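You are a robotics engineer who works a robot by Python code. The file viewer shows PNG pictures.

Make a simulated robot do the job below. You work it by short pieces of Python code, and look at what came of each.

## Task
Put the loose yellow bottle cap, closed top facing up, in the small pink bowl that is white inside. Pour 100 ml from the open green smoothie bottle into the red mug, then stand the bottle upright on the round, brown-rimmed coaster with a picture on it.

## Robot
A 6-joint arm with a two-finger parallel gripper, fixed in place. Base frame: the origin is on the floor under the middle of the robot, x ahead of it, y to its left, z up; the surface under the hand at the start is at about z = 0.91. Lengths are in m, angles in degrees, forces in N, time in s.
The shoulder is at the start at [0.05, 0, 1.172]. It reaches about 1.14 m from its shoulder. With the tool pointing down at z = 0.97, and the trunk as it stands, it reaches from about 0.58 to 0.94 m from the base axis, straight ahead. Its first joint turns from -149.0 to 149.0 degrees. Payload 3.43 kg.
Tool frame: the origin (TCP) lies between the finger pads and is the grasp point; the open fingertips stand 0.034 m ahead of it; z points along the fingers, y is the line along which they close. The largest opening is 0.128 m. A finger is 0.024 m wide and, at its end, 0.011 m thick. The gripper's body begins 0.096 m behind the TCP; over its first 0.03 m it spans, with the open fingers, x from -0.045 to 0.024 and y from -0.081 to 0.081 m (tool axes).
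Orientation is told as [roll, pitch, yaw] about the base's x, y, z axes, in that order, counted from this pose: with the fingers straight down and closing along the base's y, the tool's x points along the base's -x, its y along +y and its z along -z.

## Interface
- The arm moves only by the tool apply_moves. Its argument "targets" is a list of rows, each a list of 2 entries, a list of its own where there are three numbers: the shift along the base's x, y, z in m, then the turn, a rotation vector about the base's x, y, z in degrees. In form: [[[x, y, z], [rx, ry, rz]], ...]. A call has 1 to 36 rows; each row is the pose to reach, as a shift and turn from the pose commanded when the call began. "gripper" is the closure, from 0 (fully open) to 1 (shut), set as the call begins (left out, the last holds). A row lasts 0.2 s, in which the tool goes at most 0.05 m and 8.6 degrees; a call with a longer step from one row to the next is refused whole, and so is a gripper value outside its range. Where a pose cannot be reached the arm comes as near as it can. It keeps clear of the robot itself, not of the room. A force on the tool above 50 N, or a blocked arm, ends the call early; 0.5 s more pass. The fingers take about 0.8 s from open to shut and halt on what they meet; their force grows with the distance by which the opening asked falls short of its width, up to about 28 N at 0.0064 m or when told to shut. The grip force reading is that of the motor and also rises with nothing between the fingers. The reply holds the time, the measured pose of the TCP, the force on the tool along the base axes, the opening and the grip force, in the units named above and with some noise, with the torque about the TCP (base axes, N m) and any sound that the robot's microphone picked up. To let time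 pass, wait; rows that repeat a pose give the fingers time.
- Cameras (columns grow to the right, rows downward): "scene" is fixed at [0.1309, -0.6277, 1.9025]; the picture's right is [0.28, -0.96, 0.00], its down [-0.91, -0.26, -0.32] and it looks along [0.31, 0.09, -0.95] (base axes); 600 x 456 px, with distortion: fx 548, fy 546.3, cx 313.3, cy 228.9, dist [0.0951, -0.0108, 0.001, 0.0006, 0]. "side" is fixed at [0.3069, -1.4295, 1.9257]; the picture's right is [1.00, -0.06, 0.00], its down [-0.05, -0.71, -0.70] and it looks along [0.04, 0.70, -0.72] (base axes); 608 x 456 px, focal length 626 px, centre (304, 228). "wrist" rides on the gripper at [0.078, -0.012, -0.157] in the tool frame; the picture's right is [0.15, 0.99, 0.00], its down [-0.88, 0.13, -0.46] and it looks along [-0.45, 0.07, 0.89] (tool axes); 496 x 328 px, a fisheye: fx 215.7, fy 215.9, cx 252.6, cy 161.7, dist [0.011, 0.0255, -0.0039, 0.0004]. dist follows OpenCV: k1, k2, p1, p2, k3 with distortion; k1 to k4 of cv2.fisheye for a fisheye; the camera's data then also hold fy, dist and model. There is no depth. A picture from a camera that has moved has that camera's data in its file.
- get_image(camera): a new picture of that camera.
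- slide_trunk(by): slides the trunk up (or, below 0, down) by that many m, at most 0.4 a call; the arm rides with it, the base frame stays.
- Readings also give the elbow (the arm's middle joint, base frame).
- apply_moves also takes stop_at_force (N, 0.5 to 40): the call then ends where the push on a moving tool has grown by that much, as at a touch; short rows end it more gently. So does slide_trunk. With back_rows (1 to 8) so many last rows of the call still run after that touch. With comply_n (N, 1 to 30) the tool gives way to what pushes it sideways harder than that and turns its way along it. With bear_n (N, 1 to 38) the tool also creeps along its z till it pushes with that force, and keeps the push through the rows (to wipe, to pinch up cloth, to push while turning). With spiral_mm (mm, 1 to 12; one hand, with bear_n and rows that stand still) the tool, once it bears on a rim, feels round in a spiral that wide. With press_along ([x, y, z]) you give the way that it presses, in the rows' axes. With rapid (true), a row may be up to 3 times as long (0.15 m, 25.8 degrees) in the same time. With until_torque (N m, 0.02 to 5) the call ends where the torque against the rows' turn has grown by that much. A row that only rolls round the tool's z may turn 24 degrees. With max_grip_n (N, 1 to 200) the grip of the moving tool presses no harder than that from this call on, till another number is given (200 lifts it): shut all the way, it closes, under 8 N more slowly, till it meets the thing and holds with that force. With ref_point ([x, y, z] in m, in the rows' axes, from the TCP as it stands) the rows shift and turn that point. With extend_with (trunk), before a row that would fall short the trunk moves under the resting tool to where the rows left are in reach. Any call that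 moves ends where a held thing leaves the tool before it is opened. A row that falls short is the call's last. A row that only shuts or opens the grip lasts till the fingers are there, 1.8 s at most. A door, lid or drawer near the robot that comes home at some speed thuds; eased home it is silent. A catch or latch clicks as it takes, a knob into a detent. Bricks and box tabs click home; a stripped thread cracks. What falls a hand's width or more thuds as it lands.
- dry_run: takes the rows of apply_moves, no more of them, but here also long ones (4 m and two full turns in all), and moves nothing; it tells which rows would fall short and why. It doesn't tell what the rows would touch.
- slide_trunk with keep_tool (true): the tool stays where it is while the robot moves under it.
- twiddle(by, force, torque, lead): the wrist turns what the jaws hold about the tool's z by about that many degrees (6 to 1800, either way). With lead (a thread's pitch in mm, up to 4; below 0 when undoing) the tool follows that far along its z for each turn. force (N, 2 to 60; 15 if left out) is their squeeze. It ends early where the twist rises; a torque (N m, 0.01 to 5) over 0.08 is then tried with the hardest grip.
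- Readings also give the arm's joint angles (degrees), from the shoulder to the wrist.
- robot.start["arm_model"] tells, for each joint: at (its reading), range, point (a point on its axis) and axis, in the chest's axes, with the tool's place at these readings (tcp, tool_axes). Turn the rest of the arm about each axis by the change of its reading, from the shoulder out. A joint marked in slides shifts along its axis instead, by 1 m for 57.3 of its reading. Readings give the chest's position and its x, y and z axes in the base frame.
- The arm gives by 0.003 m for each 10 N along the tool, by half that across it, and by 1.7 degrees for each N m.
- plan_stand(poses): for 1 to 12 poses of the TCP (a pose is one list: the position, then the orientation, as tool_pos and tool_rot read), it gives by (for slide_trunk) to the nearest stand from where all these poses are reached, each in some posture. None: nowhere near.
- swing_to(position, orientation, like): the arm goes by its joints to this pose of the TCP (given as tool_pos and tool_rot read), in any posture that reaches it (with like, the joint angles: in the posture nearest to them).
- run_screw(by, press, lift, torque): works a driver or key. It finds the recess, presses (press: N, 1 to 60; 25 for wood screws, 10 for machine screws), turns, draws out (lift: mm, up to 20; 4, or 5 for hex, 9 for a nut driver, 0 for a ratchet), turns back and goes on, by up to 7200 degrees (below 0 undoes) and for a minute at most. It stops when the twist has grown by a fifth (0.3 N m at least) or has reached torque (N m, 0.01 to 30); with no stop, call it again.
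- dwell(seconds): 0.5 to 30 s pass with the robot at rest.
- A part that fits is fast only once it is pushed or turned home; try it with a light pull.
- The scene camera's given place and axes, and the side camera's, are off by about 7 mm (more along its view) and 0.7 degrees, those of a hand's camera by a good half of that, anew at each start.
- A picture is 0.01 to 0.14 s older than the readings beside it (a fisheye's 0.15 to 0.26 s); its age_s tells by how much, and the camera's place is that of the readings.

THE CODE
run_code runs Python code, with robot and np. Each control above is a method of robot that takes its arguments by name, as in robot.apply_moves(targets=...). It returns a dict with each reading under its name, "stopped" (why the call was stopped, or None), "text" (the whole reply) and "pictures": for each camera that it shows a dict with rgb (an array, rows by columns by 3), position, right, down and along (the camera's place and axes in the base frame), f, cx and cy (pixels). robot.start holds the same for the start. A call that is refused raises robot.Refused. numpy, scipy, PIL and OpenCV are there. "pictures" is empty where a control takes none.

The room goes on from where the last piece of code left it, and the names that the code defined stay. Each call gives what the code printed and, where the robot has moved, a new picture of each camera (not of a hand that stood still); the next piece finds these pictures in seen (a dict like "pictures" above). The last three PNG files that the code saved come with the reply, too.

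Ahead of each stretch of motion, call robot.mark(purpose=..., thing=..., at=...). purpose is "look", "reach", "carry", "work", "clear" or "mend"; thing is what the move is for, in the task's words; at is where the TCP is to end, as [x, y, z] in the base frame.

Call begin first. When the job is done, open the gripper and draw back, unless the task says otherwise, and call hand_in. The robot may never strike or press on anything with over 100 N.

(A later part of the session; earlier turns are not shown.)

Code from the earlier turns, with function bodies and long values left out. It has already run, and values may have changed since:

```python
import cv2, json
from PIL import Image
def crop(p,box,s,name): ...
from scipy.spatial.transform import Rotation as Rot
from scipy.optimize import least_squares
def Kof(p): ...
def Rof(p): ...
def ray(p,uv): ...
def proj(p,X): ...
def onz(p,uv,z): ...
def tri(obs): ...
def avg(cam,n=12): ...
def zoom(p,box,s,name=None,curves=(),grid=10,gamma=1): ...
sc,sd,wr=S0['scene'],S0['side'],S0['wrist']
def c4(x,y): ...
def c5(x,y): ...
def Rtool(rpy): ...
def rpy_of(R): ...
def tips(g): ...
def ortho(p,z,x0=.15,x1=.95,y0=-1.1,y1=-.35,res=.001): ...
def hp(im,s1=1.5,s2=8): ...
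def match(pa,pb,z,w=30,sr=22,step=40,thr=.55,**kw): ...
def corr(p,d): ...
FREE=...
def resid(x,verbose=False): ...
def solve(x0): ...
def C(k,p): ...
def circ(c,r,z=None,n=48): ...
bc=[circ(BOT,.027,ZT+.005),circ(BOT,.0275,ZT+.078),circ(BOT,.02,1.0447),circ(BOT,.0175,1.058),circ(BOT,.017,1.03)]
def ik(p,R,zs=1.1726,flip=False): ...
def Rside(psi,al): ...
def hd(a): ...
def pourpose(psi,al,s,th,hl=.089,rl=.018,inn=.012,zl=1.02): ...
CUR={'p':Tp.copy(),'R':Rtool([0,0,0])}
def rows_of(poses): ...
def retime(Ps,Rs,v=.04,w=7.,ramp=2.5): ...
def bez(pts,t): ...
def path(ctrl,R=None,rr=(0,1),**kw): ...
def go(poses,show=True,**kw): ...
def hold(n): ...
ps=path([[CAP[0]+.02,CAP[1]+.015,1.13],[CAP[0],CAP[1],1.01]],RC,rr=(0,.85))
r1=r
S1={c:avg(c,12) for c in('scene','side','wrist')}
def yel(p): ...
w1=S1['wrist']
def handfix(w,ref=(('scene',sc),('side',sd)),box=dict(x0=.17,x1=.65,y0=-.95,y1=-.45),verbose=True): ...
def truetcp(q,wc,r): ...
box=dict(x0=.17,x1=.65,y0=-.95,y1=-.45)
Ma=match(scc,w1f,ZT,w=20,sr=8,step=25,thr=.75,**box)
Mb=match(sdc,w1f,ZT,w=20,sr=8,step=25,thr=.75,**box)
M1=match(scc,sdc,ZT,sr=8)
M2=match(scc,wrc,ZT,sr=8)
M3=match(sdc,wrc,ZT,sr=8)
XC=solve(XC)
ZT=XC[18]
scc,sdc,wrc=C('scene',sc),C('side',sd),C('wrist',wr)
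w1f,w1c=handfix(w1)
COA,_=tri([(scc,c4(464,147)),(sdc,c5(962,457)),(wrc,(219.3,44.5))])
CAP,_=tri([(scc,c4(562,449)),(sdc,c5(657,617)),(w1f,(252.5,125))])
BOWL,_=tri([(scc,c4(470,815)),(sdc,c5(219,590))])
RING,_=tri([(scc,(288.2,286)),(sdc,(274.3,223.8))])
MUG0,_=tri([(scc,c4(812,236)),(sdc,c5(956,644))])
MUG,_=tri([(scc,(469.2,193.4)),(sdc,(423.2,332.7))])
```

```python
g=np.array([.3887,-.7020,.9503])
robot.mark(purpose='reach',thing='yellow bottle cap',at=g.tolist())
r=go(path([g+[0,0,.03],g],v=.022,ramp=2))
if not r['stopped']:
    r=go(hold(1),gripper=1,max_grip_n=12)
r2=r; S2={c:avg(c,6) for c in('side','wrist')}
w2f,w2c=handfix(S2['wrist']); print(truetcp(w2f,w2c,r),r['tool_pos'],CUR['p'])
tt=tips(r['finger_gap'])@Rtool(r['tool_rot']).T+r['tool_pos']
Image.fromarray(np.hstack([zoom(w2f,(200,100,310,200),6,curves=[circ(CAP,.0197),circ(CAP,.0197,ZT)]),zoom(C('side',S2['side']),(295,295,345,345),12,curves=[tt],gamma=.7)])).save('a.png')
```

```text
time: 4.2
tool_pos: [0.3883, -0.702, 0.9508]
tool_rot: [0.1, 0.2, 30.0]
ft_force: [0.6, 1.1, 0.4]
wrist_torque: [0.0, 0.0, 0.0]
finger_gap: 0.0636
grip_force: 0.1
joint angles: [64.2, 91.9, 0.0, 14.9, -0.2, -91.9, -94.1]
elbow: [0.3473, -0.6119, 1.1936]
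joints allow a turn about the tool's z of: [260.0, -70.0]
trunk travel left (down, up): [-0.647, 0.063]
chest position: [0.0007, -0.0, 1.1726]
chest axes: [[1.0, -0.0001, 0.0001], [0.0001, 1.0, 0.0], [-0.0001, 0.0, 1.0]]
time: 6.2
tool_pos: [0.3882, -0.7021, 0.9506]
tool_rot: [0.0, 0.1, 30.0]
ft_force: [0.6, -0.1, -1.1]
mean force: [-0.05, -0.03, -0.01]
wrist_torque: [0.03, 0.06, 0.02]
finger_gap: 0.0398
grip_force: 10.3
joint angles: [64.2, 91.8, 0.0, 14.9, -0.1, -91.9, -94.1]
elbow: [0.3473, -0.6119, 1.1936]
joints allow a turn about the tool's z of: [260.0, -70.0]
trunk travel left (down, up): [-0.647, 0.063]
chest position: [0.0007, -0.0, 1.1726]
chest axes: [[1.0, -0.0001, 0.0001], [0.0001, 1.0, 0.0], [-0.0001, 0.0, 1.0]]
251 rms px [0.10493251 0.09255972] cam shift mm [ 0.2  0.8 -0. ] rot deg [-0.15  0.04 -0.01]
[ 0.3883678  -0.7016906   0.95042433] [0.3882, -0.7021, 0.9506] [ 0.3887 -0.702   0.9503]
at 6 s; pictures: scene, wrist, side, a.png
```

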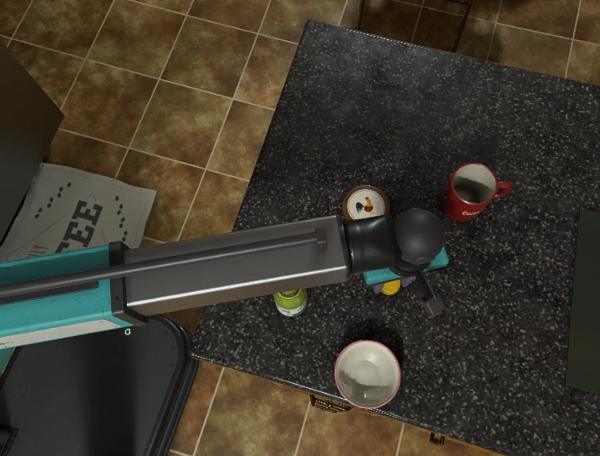

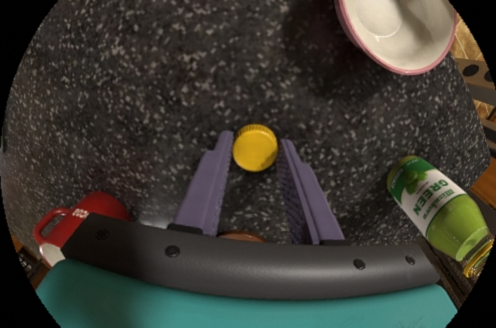

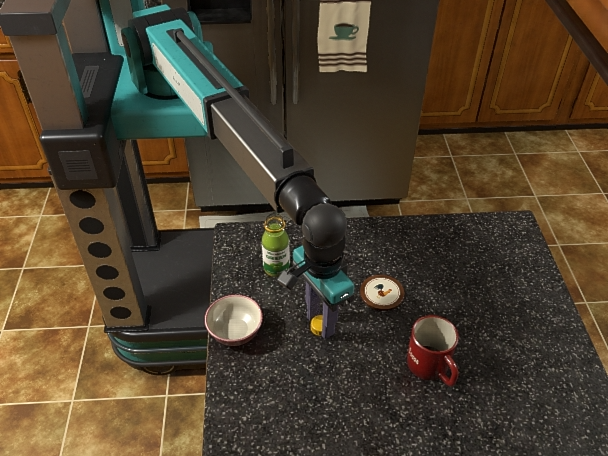

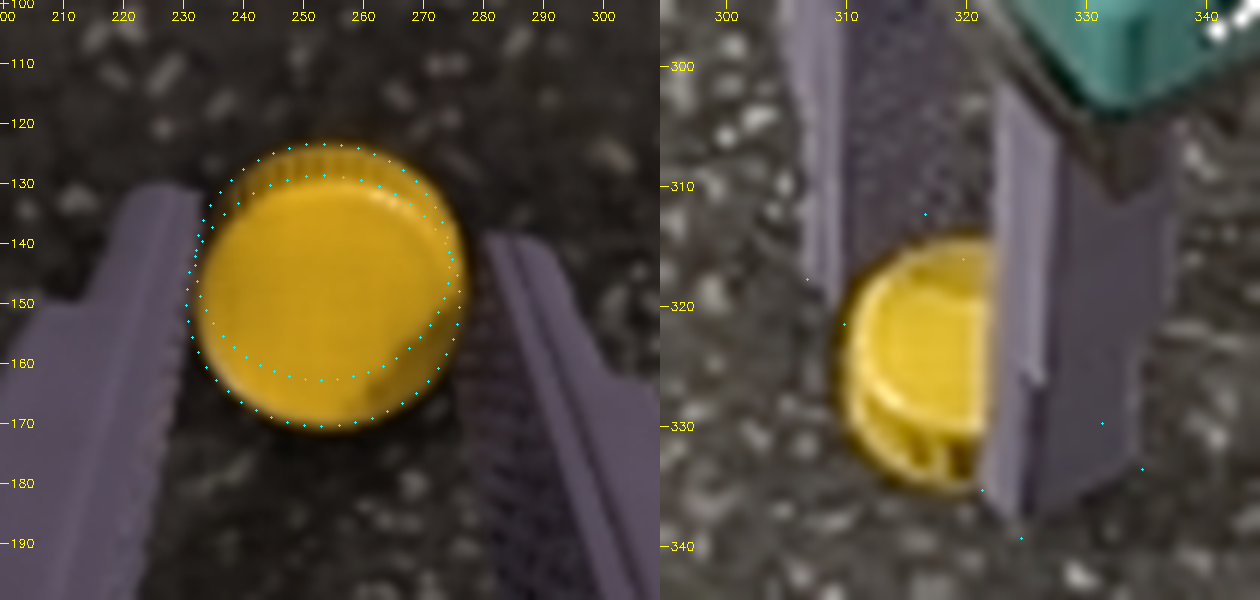

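```python
b=np.r_[BOWL[:2]+[.0003,-.0003],.972]
robot.mark(purpose='carry',thing='yellow bottle cap',at=[b[0],b[1],.958])
ps=path([CUR['p']+[0,0,.06],[b[0]+.02,b[1],1.07],[b[0],b[1],1.06],b],v=.036)
for p,R in ps: print(np.round(p,3),round(np.linalg.norm(p[:2]-BOWL[:2]),3),round(p[2]-.042-BOWL[2],3))
r=go(ps); r3=r
S3={c:avg(c,8) for c in('scene','side','wrist')}
w3f,w3c=handfix(S3['wrist']); print(truetcp(w3f,w3c,r),r['tool_pos'],CUR['p'])
cb=[circ(BOWL,.055),circ(BOWL,.0232,ZT+.008)]
zoom(w3f,(180,70,330,220),6,'a.png',curves=cb,gamma=1.3)
Image.fromarray(np.hstack([zoom(w2f,(330,0,460,80),5,curves=cb,gamma=1.8),zoom(w1f,(300,0,430,80),5,curves=cb,gamma=1.8)])).save('b.png')
```

```text
[ 0.388 -0.702  0.957] 0.169 -0.036
[ 0.38  -0.702  0.976] 0.161 -0.018
[ 0.356 -0.701  1.   ] 0.137 0.007
[ 0.328 -0.7    1.019] 0.109 0.026
[ 0.297 -0.699  1.034] 0.078 0.04
[ 0.263 -0.699  1.042] 0.044 0.048
[ 0.232 -0.698  1.031] 0.013 0.038
[ 0.221 -0.698  0.999] 0.002 0.006
[ 0.219 -0.698  0.979] 0.0 -0.015
[ 0.219 -0.698  0.972] 0.0 -0.022
time: 8.6
tool_pos: [0.2194, -0.6981, 0.9731]
tool_rot: [0.0, 0.1, 30.0]
ft_force: [0.0, -0.1, -0.3]
wrist_torque: [-0.01, 0.04, 0.02]
finger_gap: 0.0398
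grip_force: 10.4
joint angles: [76.3, 93.8, 0.0, 11.4, -0.1, -93.8, -106.3]
elbow: [0.195, -0.602, 1.2134]
joints allow a turn about the tool's z of: [270.0, -60.0]
trunk travel left (down, up): [-0.647, 0.063]
chest position: [0.0006, -0.0, 1.1726]
chest axes: [[1.0, -0.0001, 0.0002], [0.0001, 1.0, 0.0], [-0.0002, 0.0, 1.0]]
262 rms px [0.07908141 0.07086954] cam shift mm [ 1.7  1.1 -0.8] rot deg [-0.06  0.18  0.03]
[ 0.22066724 -0.69708943  0.97207027] [0.2194, -0.6981, 0.9731] [ 0.2193196  -0.69761075  0.972     ]
at 9 s; pictures: scene, wrist, side, a.png, b.png
```

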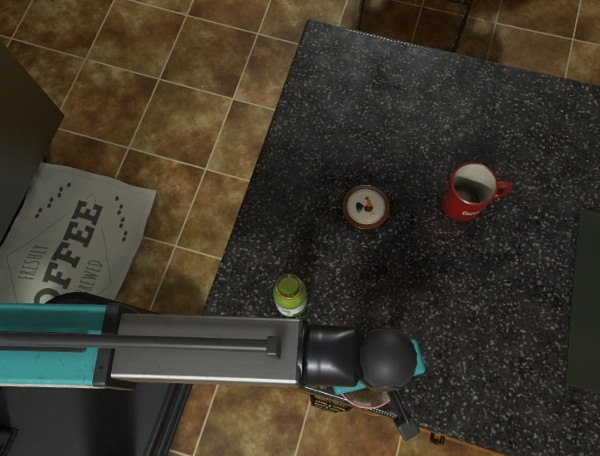

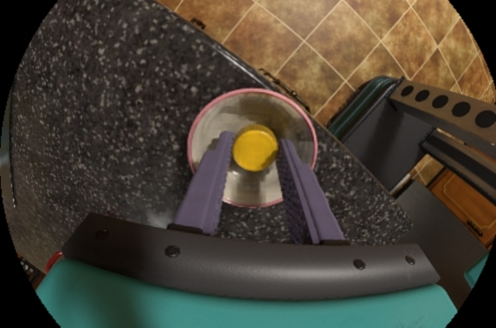

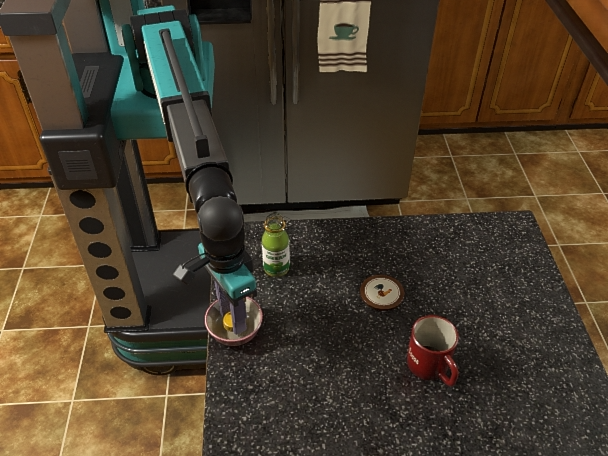

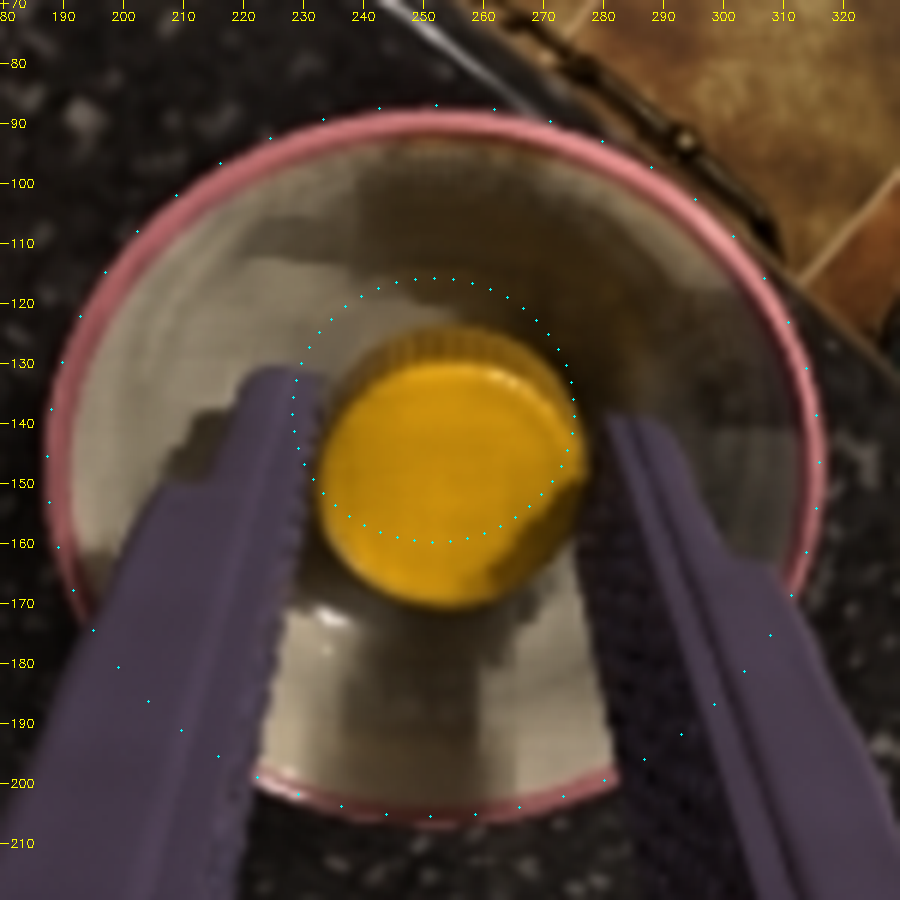

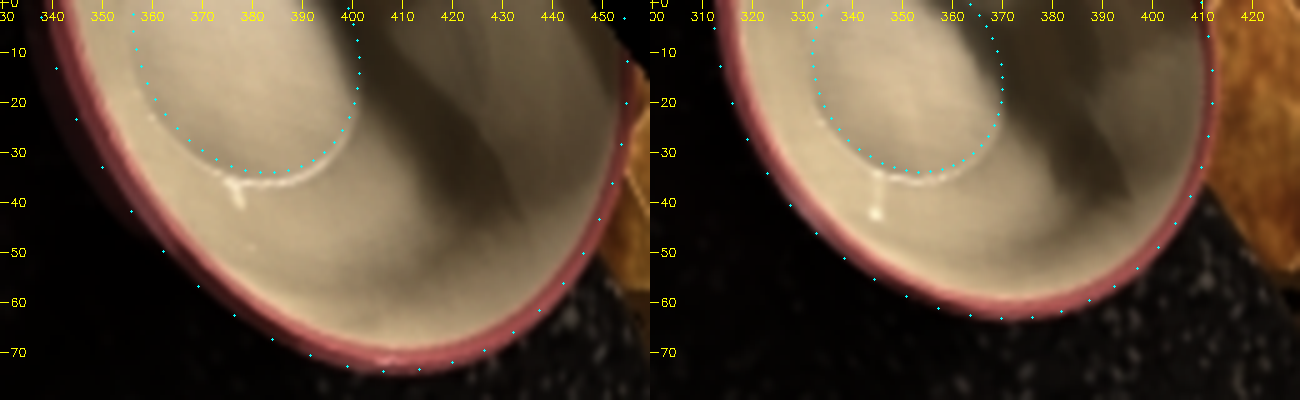

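```python
b2=np.r_[CUR['p'][:2]+[-.0007,0],.9575]
ps=[(CUR['p']+(b2-CUR['p'])*t,CUR['R']) for t in(.33,.62,.84,1)]
r=go(ps,stop_at_force=3)
w=avg('wrist',6); zoom(C('wrist',w),(180,70,330,220),6,'a.png',gamma=.8)
```

```text
time: 9.7
tool_pos: [0.2183, -0.696, 0.9593]
tool_rot: [0.1, 0.1, 30.0]
ft_force: [0.0, 1.0, 1.1]
wrist_torque: [0.02, 0.02, -0.01]
finger_gap: 0.0398
grip_force: 9.9
joint angles: [76.3, 92.6, 0.0, 11.4, -0.1, -92.7, -106.3]
elbow: [0.192, -0.6015, 1.2001]
joints allow a turn about the tool's z of: [270.0, -60.0]
trunk travel left (down, up): [-0.647, 0.063]
chest position: [0.0005, 0.0002, 1.1726]
chest axes: [[1.0, -0.0001, 0.0002], [0.0001, 1.0, -0.0002], [-0.0002, 0.0002, 1.0]]
at 10 s; pictures: scene, wrist, side, a.png
```

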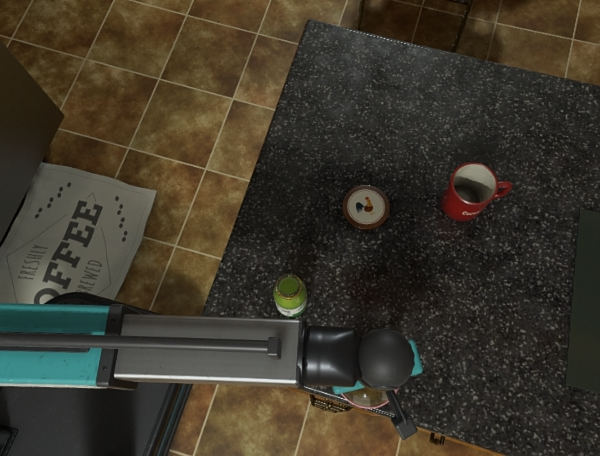

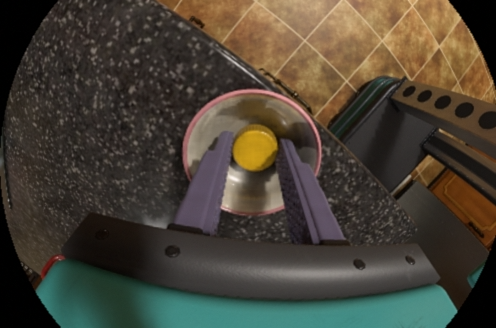

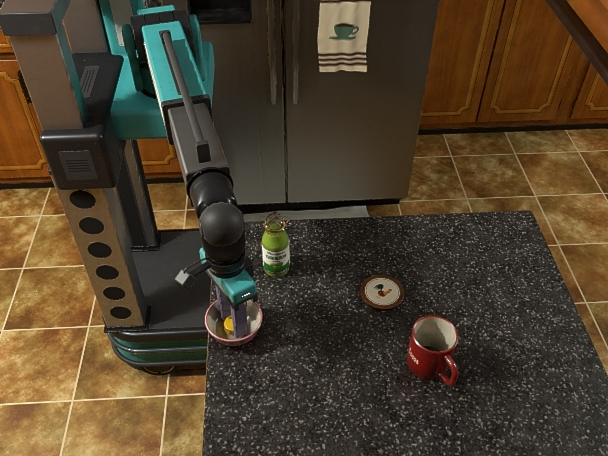

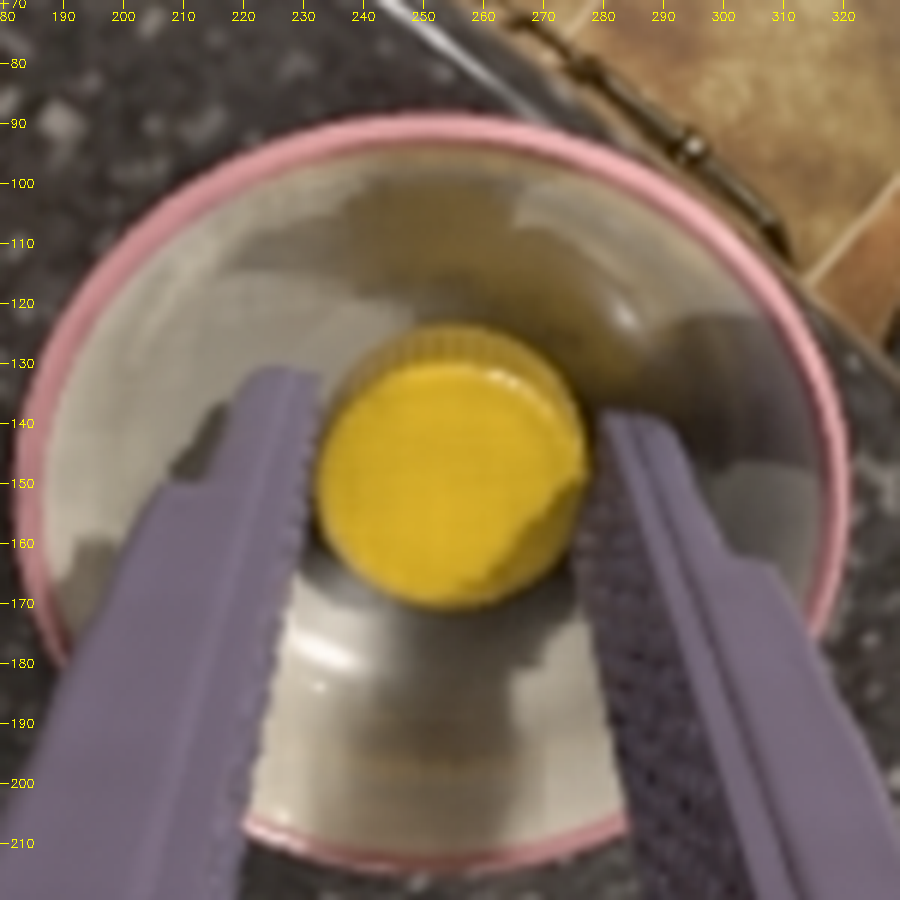

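```python
S4={c:avg(c,16) for c in('scene','side')}
s4,d4=C('scene',S4['scene']),C('side',S4['side'])
from scipy.ndimage import map_coordinates
def samp(img,uv): return map_coordinates(img,[uv[:,1],uv[:,0]],order=1)
def rimfit(views,c0,r0=.0365):
    obs=[]
    for p in views:
        g=p['rgbf']; red=(g[...,0]-g[...,1])/(g[...,0]+g[...,1]+10)
        for t in np.linspace(0,2*np.pi,48,endpoint=False):
            rs=np.linspace(r0-.008,r0+.008,65); X=c0+np.outer(rs,[np.cos(t),np.sin(t),0]); uv=proj(p,X); v=samp(g[...,1],uv)
            dv=np.gradient(v); i=np.argmin(dv)
            if v.max()<200 and 3<i<61 and samp(red,uv)[min(i+8,64)]>.15: obs.append((p,uv[i]))
    def f(x): return [np.linalg.norm(onz(p,uv,x[2])[0,:2]-x[:2])-x[3] for p,uv in obs]
    s=least_squares(f,np.r_[c0,r0],loss='soft_l1',f_scale=.0005,x_scale=.001); return s.x,len(obs),np.std(s.fun)
print(rimfit([scc,sdc],MUG0))
m,_=tri([(s4,(473.8,183.5)),(d4,(434.8,334))]); x,n,e=rimfit([s4,d4],m); print(m,x,n,e); MUG=x[:3]
Image.fromarray(np.hstack([zoom(s4,(435,150,520,230),8,curves=[circ(MUG,x[3]),circ(MUG,.04),circ(MUG,.035,ZT+.007)],gamma=.7),zoom(d4,(395,308,470,388),8,curves=[circ(MUG,x[3]),circ(MUG,.04),circ(MUG,.039,ZT)],gamma=.7)])).save('a.png')
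BOT=np.r_[RING[:2],ZT]
def planeview(p,c,res=.0002,W=.04,H=(-.015,.165),up=np.array([0,0,1.]),gamma=.7,grid=True):
    v=c-p['position']; v=v-up*(v@up); v/=np.linalg.norm(v); e=np.cross(v,up)
    us=np.arange(-W,W,res); hs=np.arange(H[1],H[0],-res); U,Hh=np.meshgrid(us,hs)
    uv=proj(p,c+U.reshape(-1,1)*e+Hh.reshape(-1,1)*up).astype(np.float32)
    im=cv2.remap((255*(p['rgb']/255.)**gamma).astype(np.uint8),uv[:,0].reshape(U.shape),uv[:,1].reshape(U.shape),cv2.INTER_CUBIC)
    if grid:
      for h in np.arange(0,H[1],.01):
        y=int(round((H[1]-h)/res)); cv2.putText(im,str(int(round(h*1000))),(0,y+4),0,.35,(255,255,0),1)
        for u in np.arange(-.03,.031,.01): cv2.circle(im,(int(round((u+W)/res)),y),1,(255,0,255),-1)
    return im
Image.fromarray(np.hstack([planeview(p,BOT) for p in(w1f,w2f,d4)])).save('b.png')
for al in(20,25):
  for psi in(-95,-105,-115,-125,-130):
    print(al,psi,'grasp',ik(BOT+[0,0,.058],Rside(psi,al)),'coaster',ik(COA+[0,0,.058],Rside(psi,al)))
    for s in(1,): print('      pour dir',psi+90*s,ik(*pourpose(psi,al,s,50)),ik(*pourpose(psi,al,s,82)))
```

```text
(array([ 0.48785675, -0.7765024 ,  1.00046613,  0.03879722]), 84, np.float64(0.0019338967792587257))
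[ 0.58261319 -0.79479313  1.00172178] [ 0.58135668 -0.79467816  1.0018207   0.0386234 ] 91 0.0016711055600504507
20 -95 grasp [ 48.1  73.5  -5.1 -78.  -44.6 -86.6] coaster [ 38.5  79.7   6.9 -72.8 -55.1 -91.2]
      pour dir -5 [  47.    79.5   15.   -81.1  -62.2 -136.5] [  46.6   80.1   15.3  -91.   -68.1 -162.9]
20 -105 grasp [ 44.9  74.7  -3.3 -75.8 -57.2 -84.3] coaster [ 36.8  80.2   8.9 -72.4 -66.2 -87.8]
      pour dir -15 [  45.    79.9   16.7  -79.6  -73.9 -134.8] [  44.7   80.5   17.   -88.9  -79.8 -163.3]
20 -115 grasp [ 42.9  75.8  -1.3 -73.7 -68.7 -82.1] coaster [ 35.9  80.7  11.  -71.5 -76.7 -84.8]
      pour dir -25 [  43.5   80.3   18.6  -77.9  -85.1 -132.9] [  43.3   80.8   19.   -87.1  -91.  -163.3]
20 -125 grasp [ 41.9  76.8   0.9 -71.8 -79.2 -79.8] coaster [ 35.6  81.2  13.3 -70.3 -86.5 -81.9]
      pour dir -35 [  42.6   80.7   20.8  -76.1  -95.7 -130.9] [  42.5   81.2   21.2  -85.3 -101.7 -162.9]
20 -130 grasp [ 41.7  77.3   2.  -70.8 -84.1 -78.6] coaster [ 35.6  81.4  14.5 -69.6 -91.1 -80.5]
      pour dir -40 [  42.3   81.    21.9  -75.1 -100.7 -129.8] [  42.3   81.4   22.3  -84.5 -106.9 -162.7]
25 -95 grasp [ 48.9  76.3  -5.1 -68.2 -44.7 -95.7] coaster [ 39.1  81.5   6.9 -65.5 -55.6 -97. ]
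      pour dir -5 [  46.7   80.7   15.8  -76.8  -66.4 -139.3] [  46.1   80.5   16.4  -89.3  -73.4 -163.8]
25 -105 grasp [ 45.8  77.2  -3.4 -68.3 -56.9 -90.7] coaster [ 37.5  81.9   8.9 -66.2 -66.2 -92. ]
      pour dir -15 [  44.9   81.    17.5  -75.7  -77.7 -136.7] [  44.5   80.9   18.2  -87.4  -84.8 -163.9]
25 -115 grasp [ 43.8  78.1  -1.4 -67.6 -68.1 -86.7] coaster [ 36.6  82.3  11.  -66.  -76.3 -87.8]
      pour dir -25 [  43.7   81.4   19.5  -74.3  -88.6 -134.2] [  43.4   81.2   20.2  -85.7  -95.7 -163.6]
25 -125 grasp [ 42.8  78.9   0.7 -66.5 -78.4 -83.1] coaster [ 36.2  82.7  13.2 -65.3 -85.8 -83.9]
      pour dir -35 [  43.    81.7   21.6  -72.5  -98.8 -131.5] [  42.9   81.6   22.3  -84.  -106.2 -163. ]
25 -130 grasp [ 42.6  79.3   1.8 -65.8 -83.2 -81.4] coaster [ 36.2  82.9  14.3 -64.7 -90.4 -82. ]
      pour dir -40 [  42.8   81.9   22.7  -71.5 -103.8 -130. ] [  42.8   81.8   23.4  -83.1 -111.2 -162.6]
at 10 s; pictures: a.png, b.png
```

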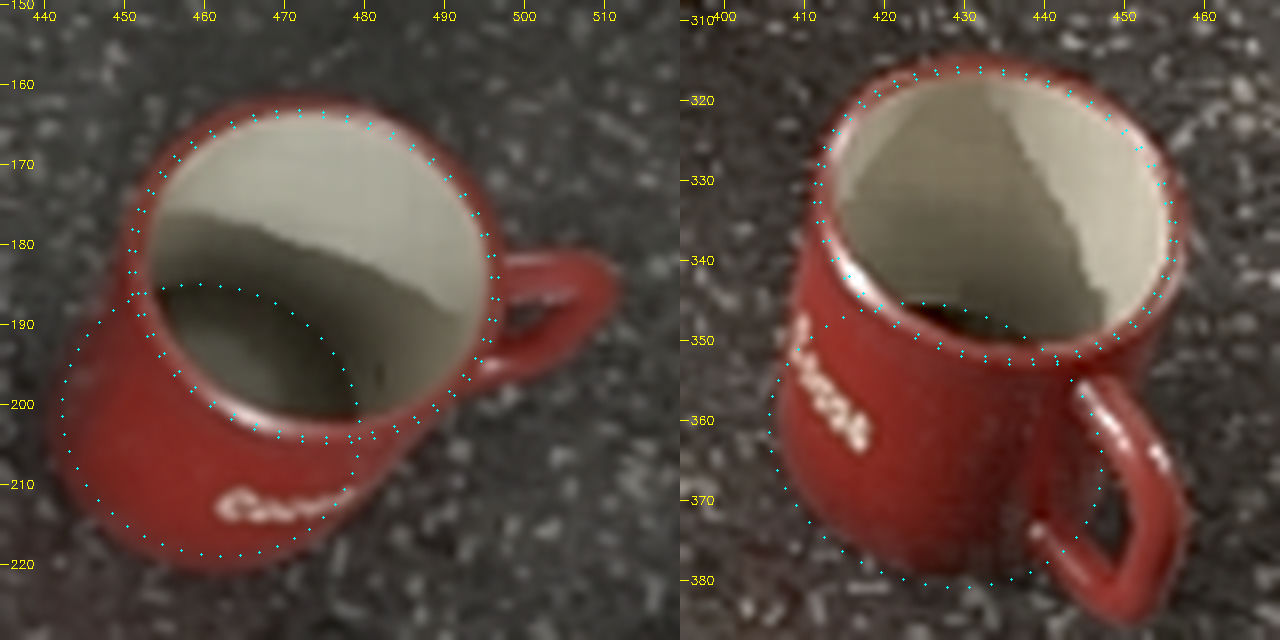

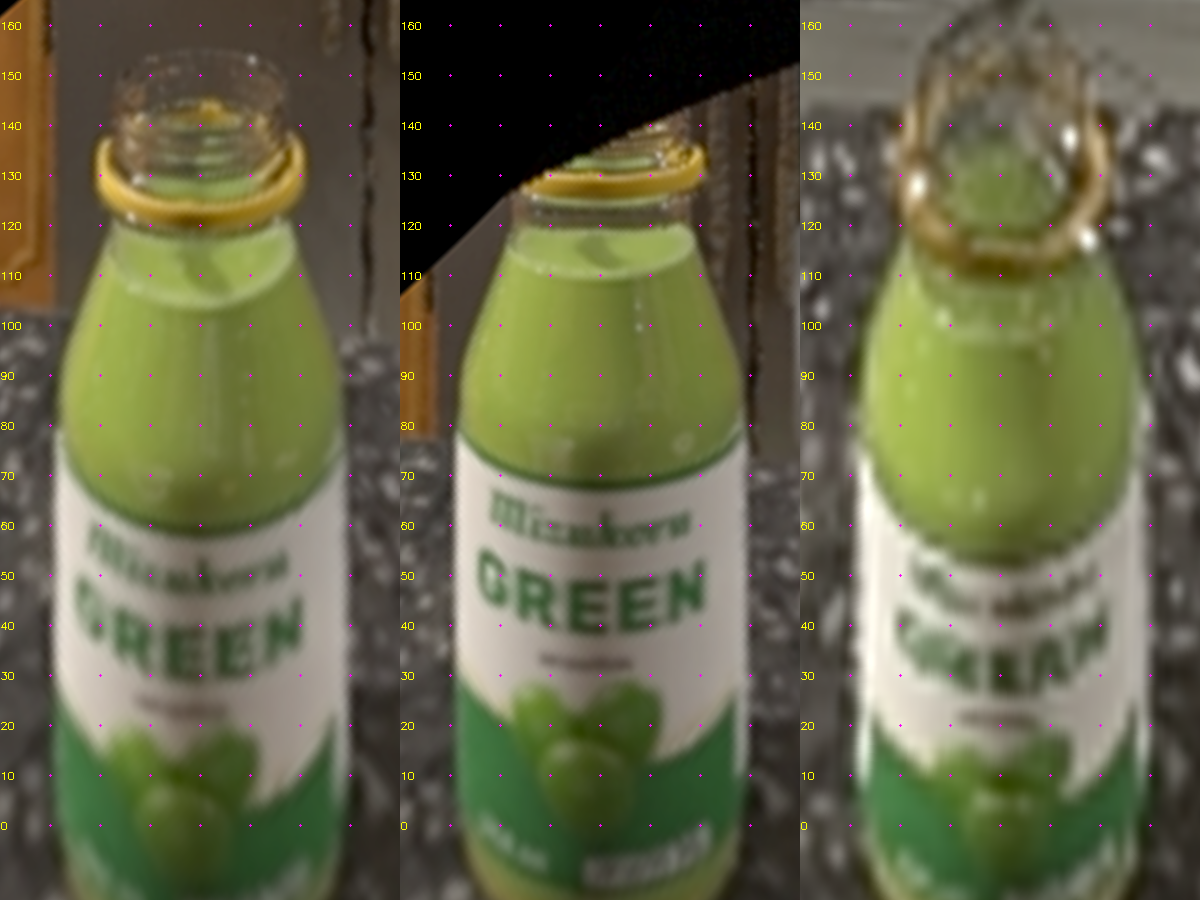

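```python
MUG=np.array([.5824,-.7946,1.0022])
robot.mark(purpose='clear',thing='yellow bottle cap',at=[.22,-.695,1.02])
r=go(hold(1),gripper=.635,show=False); print(r['finger_gap'],r['tool_pos'],r.get('mean force'))
if r['finger_gap']>.044 and not r['stopped']:
    r=go(path([CUR['p']+[0,0,.04],[.22,-.695,1.02]],v=.035,ramp=1.5))
def handpts(gap):
    P=[]
    for sy in(-1,1):
        for z in np.linspace(-.096,.034,14):
            for x in(-.012,.012):
                for o in(0,.018 if z<.005 else .011): P.append([x,sy*(gap/2+o),z])
    for z in np.linspace(-.096,-.16,4):
        for x in np.linspace(-.05,.028,5):
            for y in np.linspace(-.085,.085,11): P.append([x,y,z])
    for z in np.linspace(-.16,-.3,8):
        for t in np.linspace(0,6.28,12): P.append([.055*np.cos(t),.055*np.sin(t),z])
    for d in np.array(np.meshgrid(*[[-.022,.022]]*3)).reshape(3,-1).T: P.append(np.array([.078,-.012,-.157])+d)
    return np.array(P)
def dcyl(X,c,r,zt):
    a=np.linalg.norm(X[:,:2]-c[:2],axis=1)-r; b=X[:,2]-zt
    return np.where((a>0)&(b>0),np.hypot(a,b),np.maximum(a,b)).min()
HG=.056; RG=Rside(-130,22); G=BOT+[0,0,HG]
ps=path([[.225,-.685,1.12],G+hd(50)*.02+[0,0,.17],G+hd(50)*.02+[0,0,.07],G],RG,rr=(0,.75),v=.038,w=7.5)
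for p,R in ps:
    X=handpts(.11)@R.T+p; print(np.round(p,3),ik(p,R),'bottle',round(dcyl(X,BOT,.029,ZT+.148),3),'bowl',round(dcyl(X,BOWL,.055,BOWL[2]),3),'table',round(X[:,2].min()-ZT,3))
print(robot.dry_run(targets=rows_of(ps))['text'])
```

```text
0.0453 [0.2181, -0.6961, 0.9591] [-0.11, 0.37, 2.63]
time: 11.7
tool_pos: [0.2205, -0.695, 1.0196]
tool_rot: [0.2, 0.0, 29.9]
ft_force: [-1.2, 0.0, -0.4]
wrist_torque: [0.0, -0.01, -0.01]
finger_gap: 0.0453
grip_force: 0.2
joint angles: [76.2, 97.5, 0.0, 11.6, -0.1, -97.7, -106.1]
elbow: [0.1975, -0.601, 1.2554]
joints allow a turn about the tool's z of: [270.0, -60.0]
trunk travel left (down, up): [-0.647, 0.063]
chest position: [0.0006, -0.0001, 1.1726]
chest axes: [[1.0, -0.0001, 0.0001], [0.0001, 1.0, 0.0001], [-0.0001, -0.0001, 1.0]]
[ 0.22  -0.694  1.026] [  75.8   97.9   11.4   -1.3  -97.3 -106.3] bottle 0.096 bowl 0.04 table 0.083
[ 0.223 -0.689  1.043] [  74.1   99.3   10.9   -5.2  -96.9 -106.3] bottle 0.098 bowl 0.056 table 0.098
[ 0.231 -0.675  1.066] [  70.8  101.1    9.7  -11.9  -96.  -105.9] bottle 0.096 bowl 0.078 table 0.119
[ 0.243 -0.655  1.082] [  67.   102.2    8.3  -18.8  -95.  -105. ] bottle 0.081 bowl 0.097 table 0.135
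[ 0.256 -0.632  1.092] [  62.7  102.5    6.9  -25.9  -94.  -103.5] bottle 0.065 bowl 0.108 table 0.144
[ 0.269 -0.609  1.095] [  58.2  101.8    5.5  -33.2  -92.8 -101.6] bottle 0.049 bowl 0.117 table 0.148
[ 0.281 -0.587  1.092] [ 53.8 100.2   4.2 -40.5 -91.6 -99.3] bottle 0.035 bowl 0.123 table 0.147
[ 0.292 -0.568  1.084] [ 49.7  97.6   3.1 -47.8 -90.4 -96.5] bottle 0.025 bowl 0.126 table 0.141
[ 0.301 -0.552  1.071] [ 46.1  94.    2.3 -55.1 -89.1 -93.2] bottle 0.02 bowl 0.126 table 0.131
[ 0.307 -0.541  1.054] [ 43.3  89.5   1.7 -62.3 -87.8 -89.6] bottle 0.023 bowl 0.123 table 0.118
[ 0.311 -0.534  1.03 ] [ 41.4  84.7   1.5 -68.2 -86.7 -85.7] bottle 0.025 bowl 0.117 table 0.098
[ 0.31  -0.533  0.993] [ 41.4  80.9   1.7 -68.4 -85.3 -82. ] bottle 0.026 bowl 0.103 table 0.061
[ 0.307 -0.536  0.972] [ 41.8  78.6   1.9 -68.7 -84.1 -80.1] bottle 0.026 bowl 0.092 table 0.039
[ 0.306 -0.538  0.964] [ 42.   77.9   2.  -68.8 -83.6 -79.5] bottle 0.026 bowl 0.089 table 0.032
every row is in reach
at 12 s; pictures: scene, wrist, side
```

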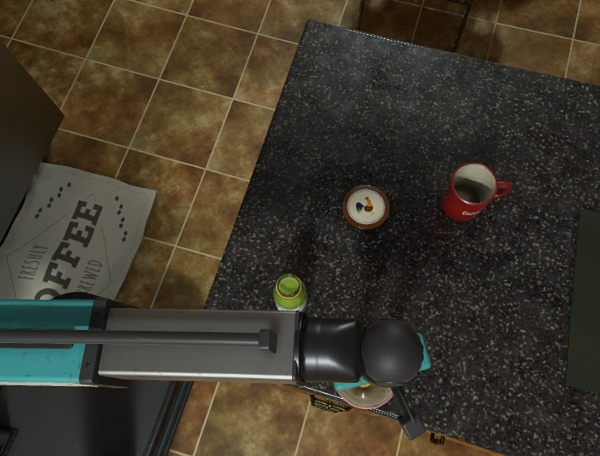

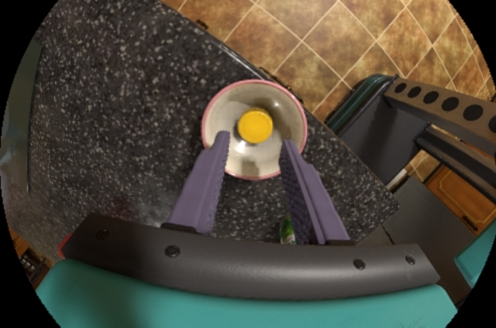

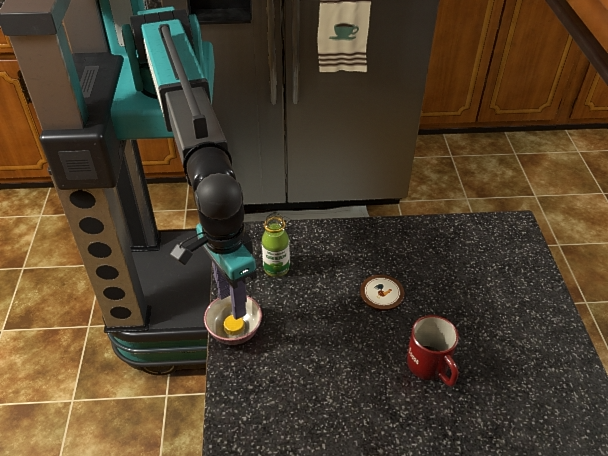

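```python
ps=path([[.225,-.685,1.135],G+hd(50)*.02+[0,0,.195],G+hd(50)*.02+[0,0,.08],G],RG,rr=(0,.72),v=.038,w=7.5)
print(len(ps),min(dcyl(handpts(.12)@R.T+p,BOT,.029,ZT+.148) for p,R in ps))
robot.mark(purpose='reach',thing='green smoothie bottle',at=G.tolist())
r=go(ps,gripper=.06); r5=r
S5={c:avg(c,12) for c in('scene','side','wrist')}
w5c=C('wrist',S5['wrist'])
bc=[circ(BOT,.0288,ZT+.005),circ(BOT,.0288,ZT+.079),circ(BOT,.021,RING[2]),circ(BOT,.0175,ZT+.147),circ(BOT,.019,ZT+.116)]
zoom(w5c,(100,0,400,250),4,'a.png',curves=bc+[circ(BOWL,.055)],grid=50,gamma=.8)
try:
    w5f,_=handfix(S5['wrist'],box=dict(x0=.17,x1=.55,y0=-.8,y1=-.39)); print(truetcp(w5f,w5c,r),r['tool_pos'],CUR['p'])
except Exception as e: print(e)
Image.fromarray(planeview(w5c,BOT)).save('b.png')
```

```text
15 0.02771040456741547
time: 15.1
tool_pos: [0.3067, -0.5379, 0.9657]
tool_rot: [0.3, 67.9, 50.4]
ft_force: [-0.4, 0.3, -0.1]
wrist_torque: [0.02, 0.02, -0.03]
finger_gap: 0.1206
grip_force: 0.1
joint angles: [42.0, 78.1, 0.0, 1.9, -68.7, -83.7, -79.8]
elbow: [0.3823, -0.2976, 1.0789]
joints allow a turn about the tool's z of: [250.0, -90.0]
trunk travel left (down, up): [-0.647, 0.063]
chest position: [0.0006, -0.0, 1.1726]
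chest axes: [[1.0, -0.0001, 0.0002], [0.0001, 1.0, 0.0], [-0.0002, 0.0, 1.0]]
67 rms px [0.09265771 0.06973348] cam shift mm [3.2 2.  1.3] rot deg [-0.01  0.38 -0.09]
[ 0.30896715 -0.53578262  0.96754828] [0.3067, -0.5379, 0.9657] [ 0.30588721 -0.53765293  0.96441515]
at 15 s; pictures: scene, wrist, side, a.png, b.png
```

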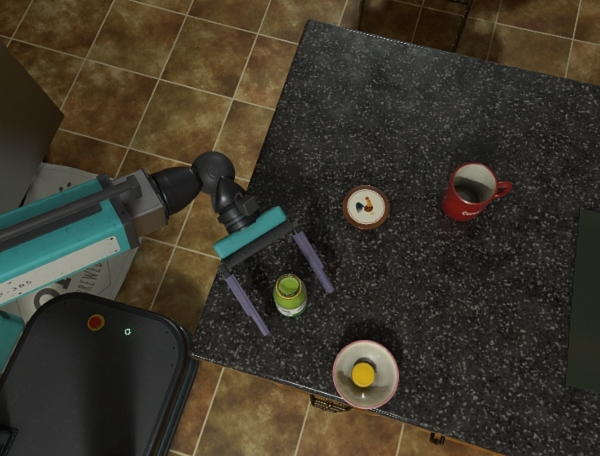

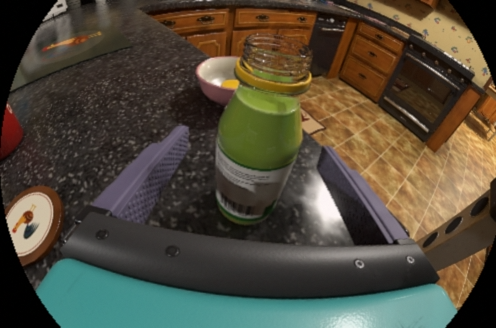

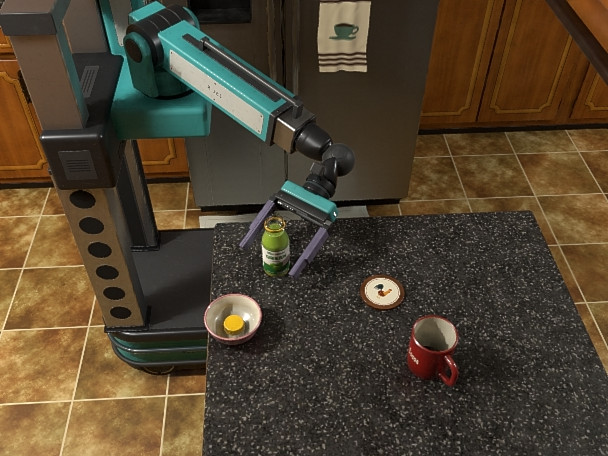

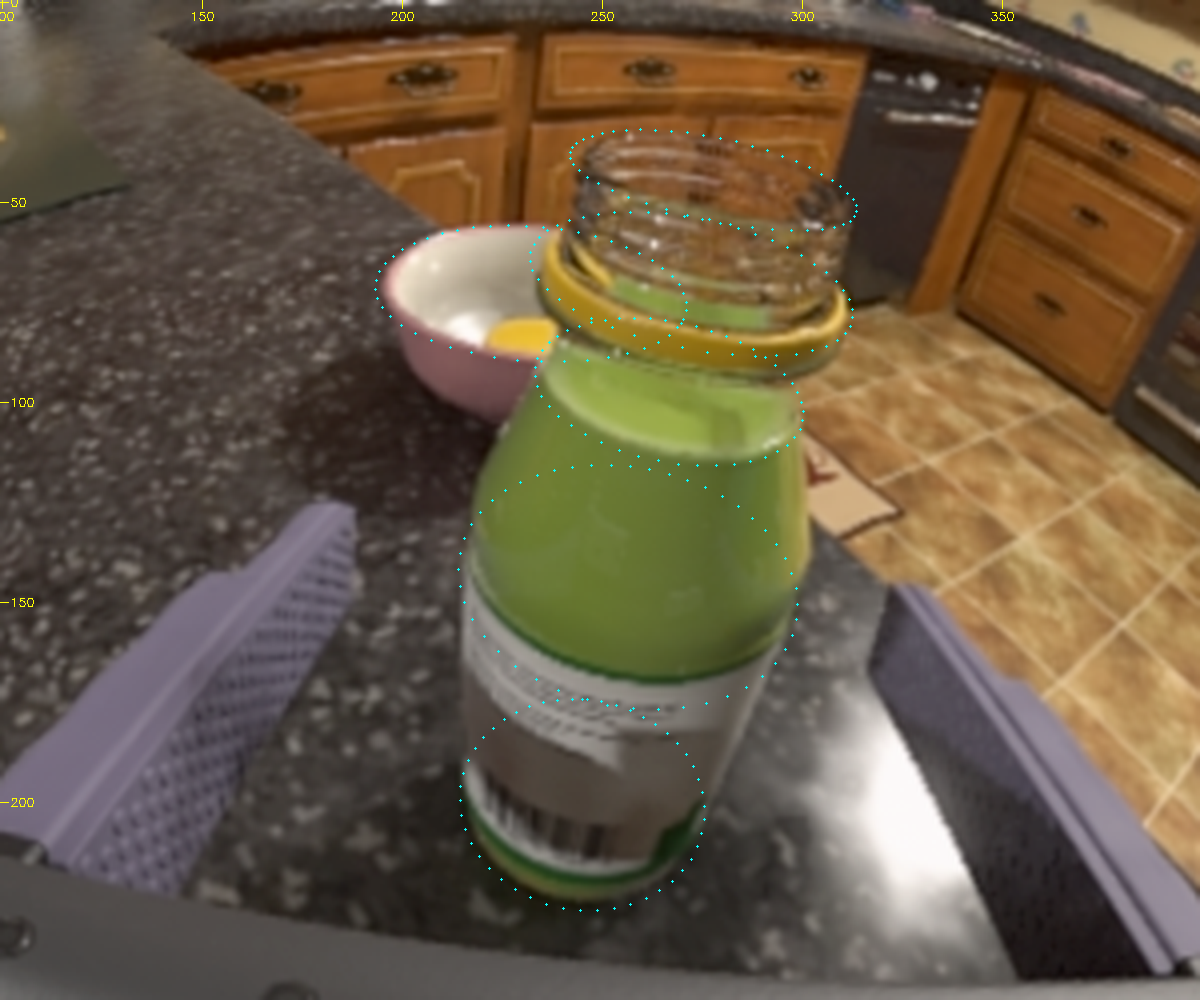

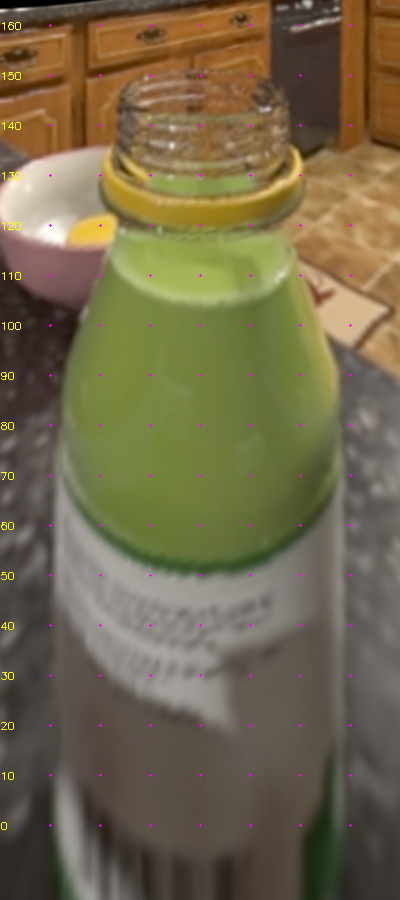

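```python
g2=G+hd(-130)*.0025+hd(-40)*-.0007
r=go([(g2,RG)]*8,gripper=1,max_grip_n=16); r6=r
S6={c:avg(c,16) for c in('scene','side','wrist')}
w6c=C('wrist',S6['wrist'])
w6f,_=handfix(S6['wrist'],box=dict(x0=.17,x1=.55,y0=-.8,y1=-.39)); print(truetcp(w6f,w6c,r),r['tool_pos'],CUR['p'])
zoom(w6f,(180,20,340,240),5,'a.png',curves=bc,grid=20,gamma=.8)
Image.fromarray(planeview(w6f,BOT)).save('b.png')
```

```text
time: 17.1
tool_pos: [0.3039, -0.5395, 0.9649]
tool_rot: [0.2, 67.9, 50.4]
ft_force: [1.0, 0.2, 0.5]
mean force: [0.06, -0.04, -0.01]
wrist_torque: [-0.02, 0.0, 0.01]
finger_gap: 0.0758
grip_force: 0.0
joint angles: [42.3, 78.1, 0.0, 1.9, -68.7, -83.5, -79.9]
elbow: [0.3796, -0.2983, 1.0786]
joints allow a turn about the tool's z of: [250.0, -90.0]
trunk travel left (down, up): [-0.647, 0.063]
chest position: [0.0007, -0.0, 1.1726]
chest axes: [[1.0, -0.0001, 0.0001], [0.0001, 1.0, 0.0], [-0.0001, 0.0, 1.0]]
105 rms px [0.07147788 0.06508398] cam shift mm [ 2.3  1.6 -0.7] rot deg [ 0.07  0.16 -0.14]
[ 0.30572319 -0.53759452  0.96432596] [0.3039, -0.5395, 0.9649] [ 0.30374401 -0.53911809  0.96441515]
at 18 s; pictures: scene, wrist, side, a.png, b.png
```

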